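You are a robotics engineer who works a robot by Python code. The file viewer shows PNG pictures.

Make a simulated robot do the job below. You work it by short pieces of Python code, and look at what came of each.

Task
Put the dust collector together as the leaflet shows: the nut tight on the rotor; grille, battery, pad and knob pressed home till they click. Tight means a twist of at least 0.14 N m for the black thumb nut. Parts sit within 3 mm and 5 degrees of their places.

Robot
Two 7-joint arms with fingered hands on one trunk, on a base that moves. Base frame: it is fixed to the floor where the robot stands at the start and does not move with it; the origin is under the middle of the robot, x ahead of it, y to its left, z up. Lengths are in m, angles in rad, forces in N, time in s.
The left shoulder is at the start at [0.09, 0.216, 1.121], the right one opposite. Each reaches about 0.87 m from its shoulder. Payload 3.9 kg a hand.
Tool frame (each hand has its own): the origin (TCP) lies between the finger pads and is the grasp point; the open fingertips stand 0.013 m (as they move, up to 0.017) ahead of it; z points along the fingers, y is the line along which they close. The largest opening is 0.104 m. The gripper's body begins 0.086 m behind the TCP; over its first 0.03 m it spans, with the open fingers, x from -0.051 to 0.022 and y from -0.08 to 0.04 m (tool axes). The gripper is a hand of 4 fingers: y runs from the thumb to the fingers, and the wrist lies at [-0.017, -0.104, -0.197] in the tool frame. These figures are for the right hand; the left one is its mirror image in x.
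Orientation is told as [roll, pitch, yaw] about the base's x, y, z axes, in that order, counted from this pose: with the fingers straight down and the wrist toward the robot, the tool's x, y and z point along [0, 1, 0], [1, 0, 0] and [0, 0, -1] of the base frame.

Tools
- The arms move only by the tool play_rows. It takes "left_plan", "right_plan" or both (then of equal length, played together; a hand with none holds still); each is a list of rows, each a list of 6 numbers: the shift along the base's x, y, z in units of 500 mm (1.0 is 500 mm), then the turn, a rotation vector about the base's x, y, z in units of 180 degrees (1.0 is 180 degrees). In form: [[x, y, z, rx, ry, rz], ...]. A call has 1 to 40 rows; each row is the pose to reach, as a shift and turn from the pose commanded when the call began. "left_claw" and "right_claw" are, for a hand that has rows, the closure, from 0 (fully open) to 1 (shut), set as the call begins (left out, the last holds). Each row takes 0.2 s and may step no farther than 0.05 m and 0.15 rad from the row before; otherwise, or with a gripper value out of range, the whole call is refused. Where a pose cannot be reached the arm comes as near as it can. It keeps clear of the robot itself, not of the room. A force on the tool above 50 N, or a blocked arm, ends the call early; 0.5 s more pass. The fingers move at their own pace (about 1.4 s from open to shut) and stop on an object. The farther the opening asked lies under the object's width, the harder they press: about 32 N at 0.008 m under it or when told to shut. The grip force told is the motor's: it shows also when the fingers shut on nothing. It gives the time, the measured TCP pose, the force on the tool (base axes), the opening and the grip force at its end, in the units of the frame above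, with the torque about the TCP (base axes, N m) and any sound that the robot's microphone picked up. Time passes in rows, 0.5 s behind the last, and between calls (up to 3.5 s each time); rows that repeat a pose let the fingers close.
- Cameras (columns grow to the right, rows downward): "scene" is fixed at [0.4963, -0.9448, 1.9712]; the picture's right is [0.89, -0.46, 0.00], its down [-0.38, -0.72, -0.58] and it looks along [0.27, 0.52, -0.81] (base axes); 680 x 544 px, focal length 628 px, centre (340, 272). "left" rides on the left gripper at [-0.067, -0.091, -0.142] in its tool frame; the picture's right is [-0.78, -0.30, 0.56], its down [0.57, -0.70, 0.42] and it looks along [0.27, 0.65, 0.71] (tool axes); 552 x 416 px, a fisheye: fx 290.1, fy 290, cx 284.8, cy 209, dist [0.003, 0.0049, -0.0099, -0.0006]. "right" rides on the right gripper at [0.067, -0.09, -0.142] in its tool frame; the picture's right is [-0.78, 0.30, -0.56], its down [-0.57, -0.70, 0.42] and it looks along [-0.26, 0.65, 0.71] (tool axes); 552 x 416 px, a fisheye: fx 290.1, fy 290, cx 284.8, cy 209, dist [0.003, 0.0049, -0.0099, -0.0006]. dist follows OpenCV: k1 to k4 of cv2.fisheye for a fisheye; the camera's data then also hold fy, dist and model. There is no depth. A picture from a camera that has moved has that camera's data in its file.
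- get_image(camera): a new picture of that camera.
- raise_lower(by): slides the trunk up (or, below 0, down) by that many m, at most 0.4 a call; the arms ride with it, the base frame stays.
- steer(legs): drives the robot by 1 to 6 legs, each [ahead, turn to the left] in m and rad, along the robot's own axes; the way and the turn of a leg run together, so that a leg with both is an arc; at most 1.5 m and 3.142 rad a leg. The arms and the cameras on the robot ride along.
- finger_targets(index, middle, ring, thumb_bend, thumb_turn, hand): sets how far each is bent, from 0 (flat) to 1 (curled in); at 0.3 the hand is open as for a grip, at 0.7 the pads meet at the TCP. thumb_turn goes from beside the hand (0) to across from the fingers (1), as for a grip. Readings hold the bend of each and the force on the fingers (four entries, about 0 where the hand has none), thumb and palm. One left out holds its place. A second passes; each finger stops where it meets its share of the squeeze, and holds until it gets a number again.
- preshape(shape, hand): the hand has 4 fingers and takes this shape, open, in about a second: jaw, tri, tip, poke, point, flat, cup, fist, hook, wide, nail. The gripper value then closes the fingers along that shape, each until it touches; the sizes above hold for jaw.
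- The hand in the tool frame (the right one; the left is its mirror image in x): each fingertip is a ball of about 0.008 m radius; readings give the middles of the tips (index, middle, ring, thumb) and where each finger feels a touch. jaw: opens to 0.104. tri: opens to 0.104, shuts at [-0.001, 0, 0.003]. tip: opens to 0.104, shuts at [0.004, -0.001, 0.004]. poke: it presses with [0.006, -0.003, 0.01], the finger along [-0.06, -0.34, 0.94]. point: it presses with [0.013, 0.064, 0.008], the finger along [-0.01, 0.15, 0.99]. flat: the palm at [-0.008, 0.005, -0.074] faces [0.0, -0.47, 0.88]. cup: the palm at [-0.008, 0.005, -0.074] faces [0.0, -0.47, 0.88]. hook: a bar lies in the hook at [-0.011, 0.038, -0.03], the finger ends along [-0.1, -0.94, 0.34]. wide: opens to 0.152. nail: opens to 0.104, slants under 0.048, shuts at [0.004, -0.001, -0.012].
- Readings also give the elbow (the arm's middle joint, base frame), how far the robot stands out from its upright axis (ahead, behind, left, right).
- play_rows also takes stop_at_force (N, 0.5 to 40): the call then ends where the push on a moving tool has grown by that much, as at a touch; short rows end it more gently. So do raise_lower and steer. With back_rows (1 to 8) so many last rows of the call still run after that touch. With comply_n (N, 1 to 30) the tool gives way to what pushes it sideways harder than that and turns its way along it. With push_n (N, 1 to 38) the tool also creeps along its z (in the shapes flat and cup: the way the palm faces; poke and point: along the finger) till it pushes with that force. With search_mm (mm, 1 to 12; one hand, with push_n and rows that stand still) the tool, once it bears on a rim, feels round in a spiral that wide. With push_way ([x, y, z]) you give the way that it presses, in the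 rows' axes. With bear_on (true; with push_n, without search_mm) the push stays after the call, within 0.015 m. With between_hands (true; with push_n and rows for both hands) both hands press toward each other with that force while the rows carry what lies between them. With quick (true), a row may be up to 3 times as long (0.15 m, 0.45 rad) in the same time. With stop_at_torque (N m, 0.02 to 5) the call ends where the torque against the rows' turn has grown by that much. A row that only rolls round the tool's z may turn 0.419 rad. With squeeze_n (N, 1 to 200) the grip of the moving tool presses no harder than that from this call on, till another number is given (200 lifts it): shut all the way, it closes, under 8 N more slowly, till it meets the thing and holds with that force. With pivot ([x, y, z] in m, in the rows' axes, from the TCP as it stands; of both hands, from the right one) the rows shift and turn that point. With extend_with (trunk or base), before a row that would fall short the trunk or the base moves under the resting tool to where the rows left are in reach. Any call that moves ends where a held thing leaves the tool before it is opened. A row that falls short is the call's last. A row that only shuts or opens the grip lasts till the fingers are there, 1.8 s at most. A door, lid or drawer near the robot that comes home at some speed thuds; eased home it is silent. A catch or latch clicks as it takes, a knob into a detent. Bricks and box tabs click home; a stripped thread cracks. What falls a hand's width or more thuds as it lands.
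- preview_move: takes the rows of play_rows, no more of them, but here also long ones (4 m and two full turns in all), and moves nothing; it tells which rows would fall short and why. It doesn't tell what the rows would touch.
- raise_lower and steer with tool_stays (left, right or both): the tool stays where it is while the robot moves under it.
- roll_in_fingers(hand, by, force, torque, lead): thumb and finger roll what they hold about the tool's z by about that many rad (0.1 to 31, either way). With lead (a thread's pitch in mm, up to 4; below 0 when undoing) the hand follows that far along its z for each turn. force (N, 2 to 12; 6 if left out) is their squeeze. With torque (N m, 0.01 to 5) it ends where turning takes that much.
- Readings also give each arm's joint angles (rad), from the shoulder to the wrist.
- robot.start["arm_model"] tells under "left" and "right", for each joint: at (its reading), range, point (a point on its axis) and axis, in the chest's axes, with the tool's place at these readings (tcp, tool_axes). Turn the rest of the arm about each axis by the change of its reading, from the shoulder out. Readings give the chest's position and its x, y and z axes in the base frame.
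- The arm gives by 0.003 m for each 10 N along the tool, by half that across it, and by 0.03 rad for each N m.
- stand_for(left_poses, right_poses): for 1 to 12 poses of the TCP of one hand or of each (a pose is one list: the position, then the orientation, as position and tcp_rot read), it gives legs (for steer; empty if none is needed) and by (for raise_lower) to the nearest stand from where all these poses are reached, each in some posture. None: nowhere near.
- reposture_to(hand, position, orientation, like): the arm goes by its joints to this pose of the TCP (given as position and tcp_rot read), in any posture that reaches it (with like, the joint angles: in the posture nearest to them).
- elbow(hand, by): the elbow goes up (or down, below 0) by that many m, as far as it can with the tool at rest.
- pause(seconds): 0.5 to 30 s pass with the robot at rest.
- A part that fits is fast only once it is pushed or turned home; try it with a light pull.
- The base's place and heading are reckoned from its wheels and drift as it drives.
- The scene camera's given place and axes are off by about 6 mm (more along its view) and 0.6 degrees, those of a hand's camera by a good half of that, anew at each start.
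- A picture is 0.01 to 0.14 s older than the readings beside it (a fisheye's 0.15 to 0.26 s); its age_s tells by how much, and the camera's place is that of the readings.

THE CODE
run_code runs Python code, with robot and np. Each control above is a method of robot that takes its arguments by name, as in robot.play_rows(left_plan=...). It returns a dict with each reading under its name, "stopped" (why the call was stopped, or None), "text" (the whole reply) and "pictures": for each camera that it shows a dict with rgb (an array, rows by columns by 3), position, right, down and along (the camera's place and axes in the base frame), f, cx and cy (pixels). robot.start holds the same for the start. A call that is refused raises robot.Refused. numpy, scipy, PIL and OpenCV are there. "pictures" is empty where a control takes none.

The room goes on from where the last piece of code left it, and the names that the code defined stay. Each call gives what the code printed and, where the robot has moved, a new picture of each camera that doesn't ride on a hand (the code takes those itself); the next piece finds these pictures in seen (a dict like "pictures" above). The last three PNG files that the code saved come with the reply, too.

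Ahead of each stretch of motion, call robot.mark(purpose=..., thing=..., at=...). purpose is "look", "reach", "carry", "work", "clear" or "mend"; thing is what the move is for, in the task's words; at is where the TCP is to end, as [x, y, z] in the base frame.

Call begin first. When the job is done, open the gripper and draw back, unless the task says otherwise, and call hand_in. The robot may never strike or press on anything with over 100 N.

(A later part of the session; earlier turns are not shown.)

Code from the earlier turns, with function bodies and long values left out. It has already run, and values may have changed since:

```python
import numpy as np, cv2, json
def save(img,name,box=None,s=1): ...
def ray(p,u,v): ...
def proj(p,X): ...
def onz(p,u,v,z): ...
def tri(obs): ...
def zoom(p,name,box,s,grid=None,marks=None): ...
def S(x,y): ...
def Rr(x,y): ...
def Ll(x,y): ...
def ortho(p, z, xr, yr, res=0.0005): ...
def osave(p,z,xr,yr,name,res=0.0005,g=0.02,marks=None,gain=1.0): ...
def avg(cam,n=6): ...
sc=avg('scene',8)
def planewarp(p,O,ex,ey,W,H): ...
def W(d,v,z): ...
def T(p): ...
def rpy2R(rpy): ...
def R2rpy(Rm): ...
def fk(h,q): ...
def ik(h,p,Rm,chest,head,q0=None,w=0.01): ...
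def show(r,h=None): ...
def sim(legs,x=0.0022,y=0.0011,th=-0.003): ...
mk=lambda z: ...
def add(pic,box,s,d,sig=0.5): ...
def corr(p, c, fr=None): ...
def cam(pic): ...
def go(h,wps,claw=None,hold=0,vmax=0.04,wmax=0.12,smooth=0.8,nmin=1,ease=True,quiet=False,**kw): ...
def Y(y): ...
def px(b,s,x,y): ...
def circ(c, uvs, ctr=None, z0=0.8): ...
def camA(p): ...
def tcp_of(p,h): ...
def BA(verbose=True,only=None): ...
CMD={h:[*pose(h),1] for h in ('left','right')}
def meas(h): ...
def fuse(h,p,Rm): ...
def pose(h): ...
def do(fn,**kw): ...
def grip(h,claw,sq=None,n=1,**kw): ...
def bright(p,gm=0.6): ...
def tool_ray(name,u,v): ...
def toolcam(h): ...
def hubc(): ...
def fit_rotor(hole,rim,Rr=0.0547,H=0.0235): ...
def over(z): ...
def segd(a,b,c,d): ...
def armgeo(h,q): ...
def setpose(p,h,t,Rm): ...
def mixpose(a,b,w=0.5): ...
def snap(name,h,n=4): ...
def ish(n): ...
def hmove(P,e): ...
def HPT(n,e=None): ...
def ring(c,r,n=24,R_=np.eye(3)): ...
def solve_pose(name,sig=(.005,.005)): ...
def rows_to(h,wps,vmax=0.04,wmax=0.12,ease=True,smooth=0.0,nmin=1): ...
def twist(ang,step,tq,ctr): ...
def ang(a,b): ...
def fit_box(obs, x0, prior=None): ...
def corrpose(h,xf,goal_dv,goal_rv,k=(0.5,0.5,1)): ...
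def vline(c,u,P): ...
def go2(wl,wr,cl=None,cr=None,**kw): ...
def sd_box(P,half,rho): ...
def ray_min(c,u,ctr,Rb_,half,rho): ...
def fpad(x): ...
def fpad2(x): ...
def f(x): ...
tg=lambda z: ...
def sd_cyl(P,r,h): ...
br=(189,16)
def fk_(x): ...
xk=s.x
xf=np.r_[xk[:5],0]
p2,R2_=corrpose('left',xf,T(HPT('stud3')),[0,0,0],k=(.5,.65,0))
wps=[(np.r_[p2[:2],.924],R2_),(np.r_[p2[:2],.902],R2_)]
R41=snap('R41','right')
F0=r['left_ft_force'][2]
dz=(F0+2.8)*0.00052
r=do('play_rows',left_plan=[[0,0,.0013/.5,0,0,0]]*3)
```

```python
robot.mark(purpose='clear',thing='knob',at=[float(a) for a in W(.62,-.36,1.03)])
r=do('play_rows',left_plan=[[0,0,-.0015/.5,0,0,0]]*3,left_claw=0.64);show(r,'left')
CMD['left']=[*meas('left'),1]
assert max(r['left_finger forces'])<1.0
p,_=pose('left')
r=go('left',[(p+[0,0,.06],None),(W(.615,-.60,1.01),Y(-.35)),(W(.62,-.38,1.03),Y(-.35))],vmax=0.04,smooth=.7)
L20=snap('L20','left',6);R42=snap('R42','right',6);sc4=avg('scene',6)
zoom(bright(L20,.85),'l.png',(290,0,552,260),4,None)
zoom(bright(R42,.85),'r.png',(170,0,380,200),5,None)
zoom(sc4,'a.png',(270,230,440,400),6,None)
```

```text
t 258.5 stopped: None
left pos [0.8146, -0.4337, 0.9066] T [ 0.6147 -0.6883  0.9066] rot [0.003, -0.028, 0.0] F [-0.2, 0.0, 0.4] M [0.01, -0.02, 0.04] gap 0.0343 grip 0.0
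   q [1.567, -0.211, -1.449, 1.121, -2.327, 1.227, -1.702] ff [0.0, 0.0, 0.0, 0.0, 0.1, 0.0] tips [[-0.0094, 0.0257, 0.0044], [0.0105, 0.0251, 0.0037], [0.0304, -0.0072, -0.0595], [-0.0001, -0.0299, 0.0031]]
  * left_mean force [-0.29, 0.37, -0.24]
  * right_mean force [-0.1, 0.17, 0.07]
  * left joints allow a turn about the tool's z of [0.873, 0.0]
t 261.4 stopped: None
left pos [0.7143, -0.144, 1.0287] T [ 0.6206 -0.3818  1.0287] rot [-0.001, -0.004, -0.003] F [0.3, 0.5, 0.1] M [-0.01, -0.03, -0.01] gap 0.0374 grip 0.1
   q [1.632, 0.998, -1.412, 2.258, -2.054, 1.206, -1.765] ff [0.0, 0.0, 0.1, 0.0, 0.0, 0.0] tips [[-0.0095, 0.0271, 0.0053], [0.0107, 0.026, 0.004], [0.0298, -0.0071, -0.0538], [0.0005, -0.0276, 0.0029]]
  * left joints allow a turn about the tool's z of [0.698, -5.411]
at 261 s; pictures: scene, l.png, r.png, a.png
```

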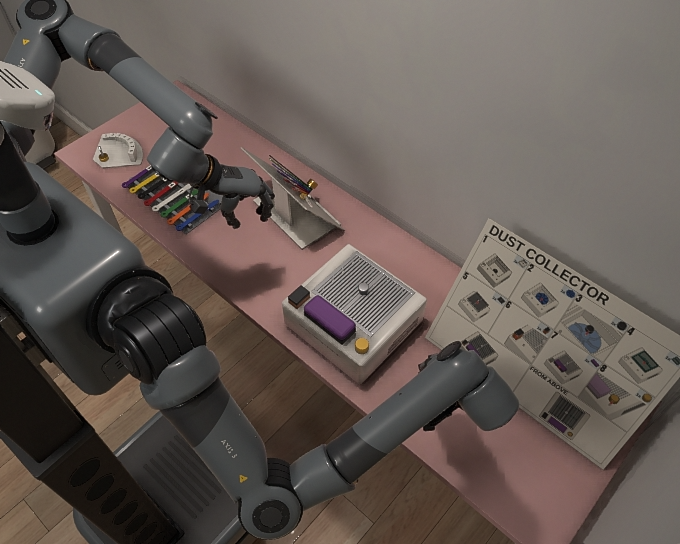

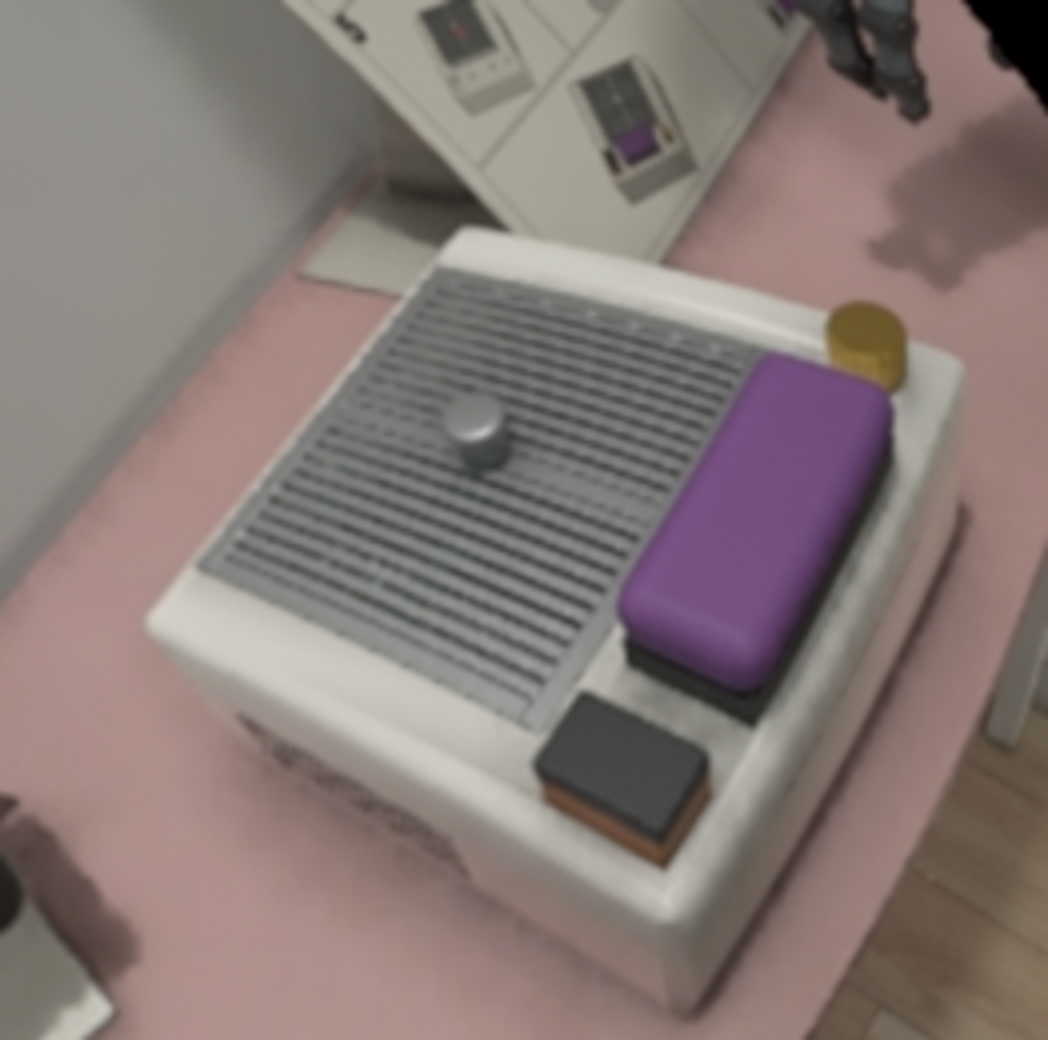

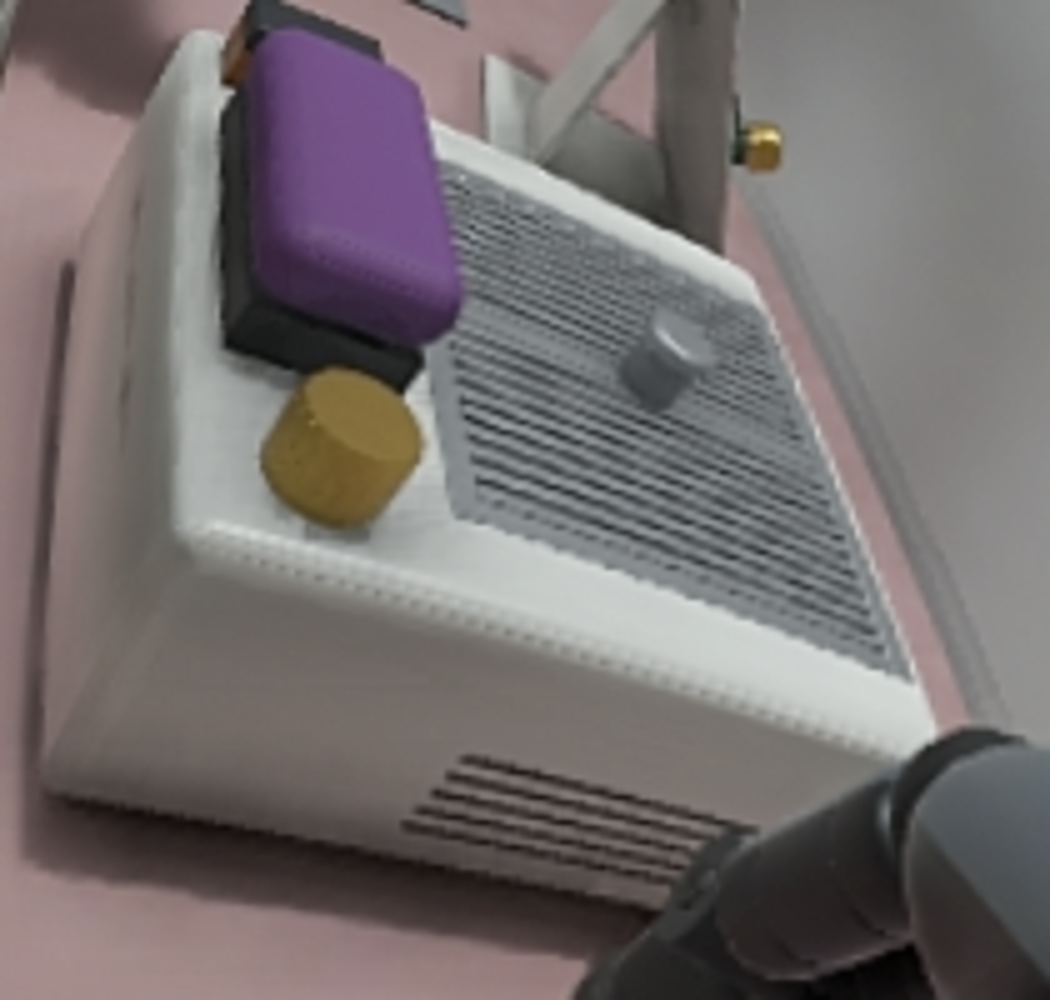

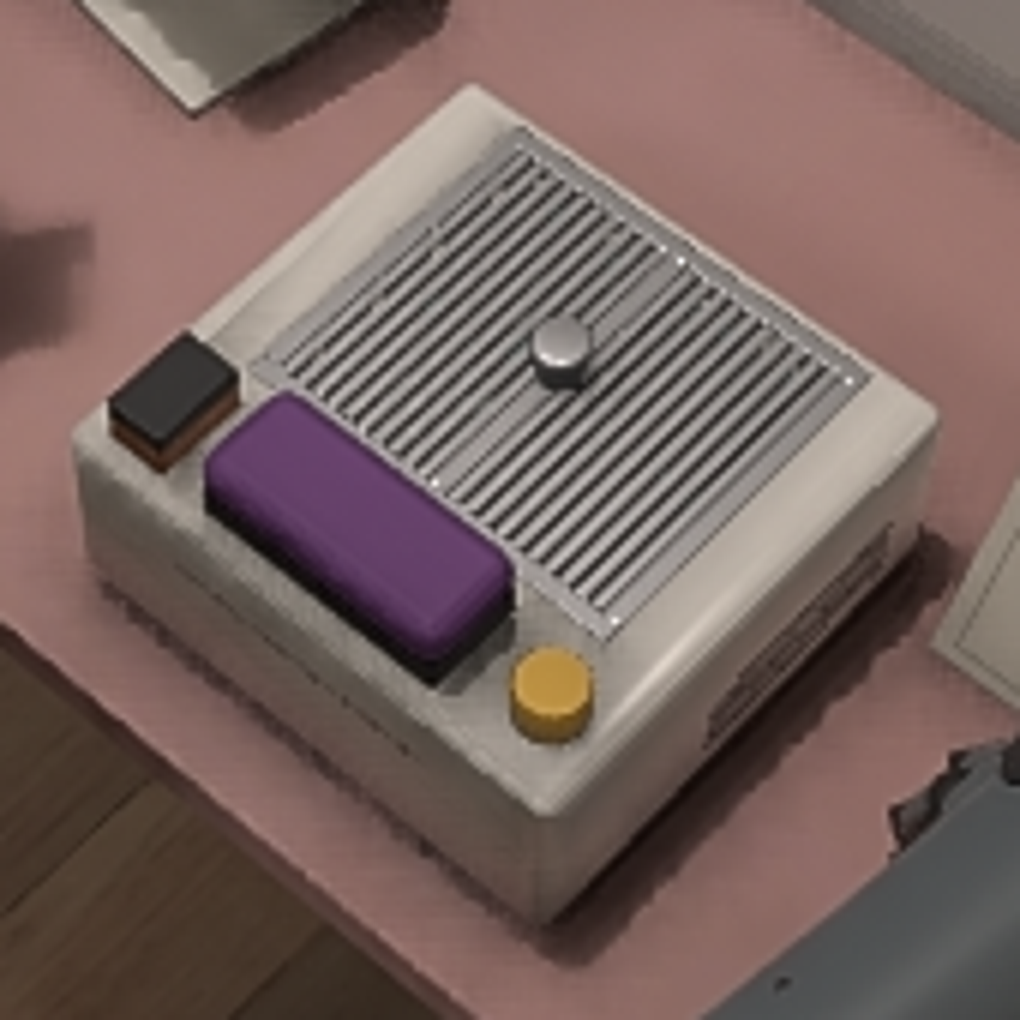

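```python
g1=cv2.cvtColor(sc['rgb'],cv2.COLOR_RGB2GRAY);g2=cv2.cvtColor(sc4['rgb'],cv2.COLOR_RGB2GRAY)
for n,(u,v) in dict(stand=(302,246),stand_top=(310,186),leaflet=(500,232),leaflet2=(432,337),jig=(104,157),strips=(135,190),strips2=(183,226),housing=(347,246),housing2=(424,299)).items():
    t=g1[v-7:v+8,u-7:u+8];m=cv2.matchTemplate(g2[v-12:v+13,u-12:u+13],t,cv2.TM_CCOEFF_NORMED);_,mx,_,l=cv2.minMaxLoc(m);print(n,l[0]-5,l[1]-5,round(mx,2))
```

```text
stand 0 0 0.97
stand_top 0 0 1.0
leaflet 0 0 1.0
leaflet2 0 0 0.99
jig 0 0 1.0
strips 0 0 0.99
strips2 0 0 0.84
housing 0 0 0.99
housing2 0 0 1.0
at 261 s; pictures: none, as the robot has not moved
```

Request:
hand_in()

```text
Handed in.
```

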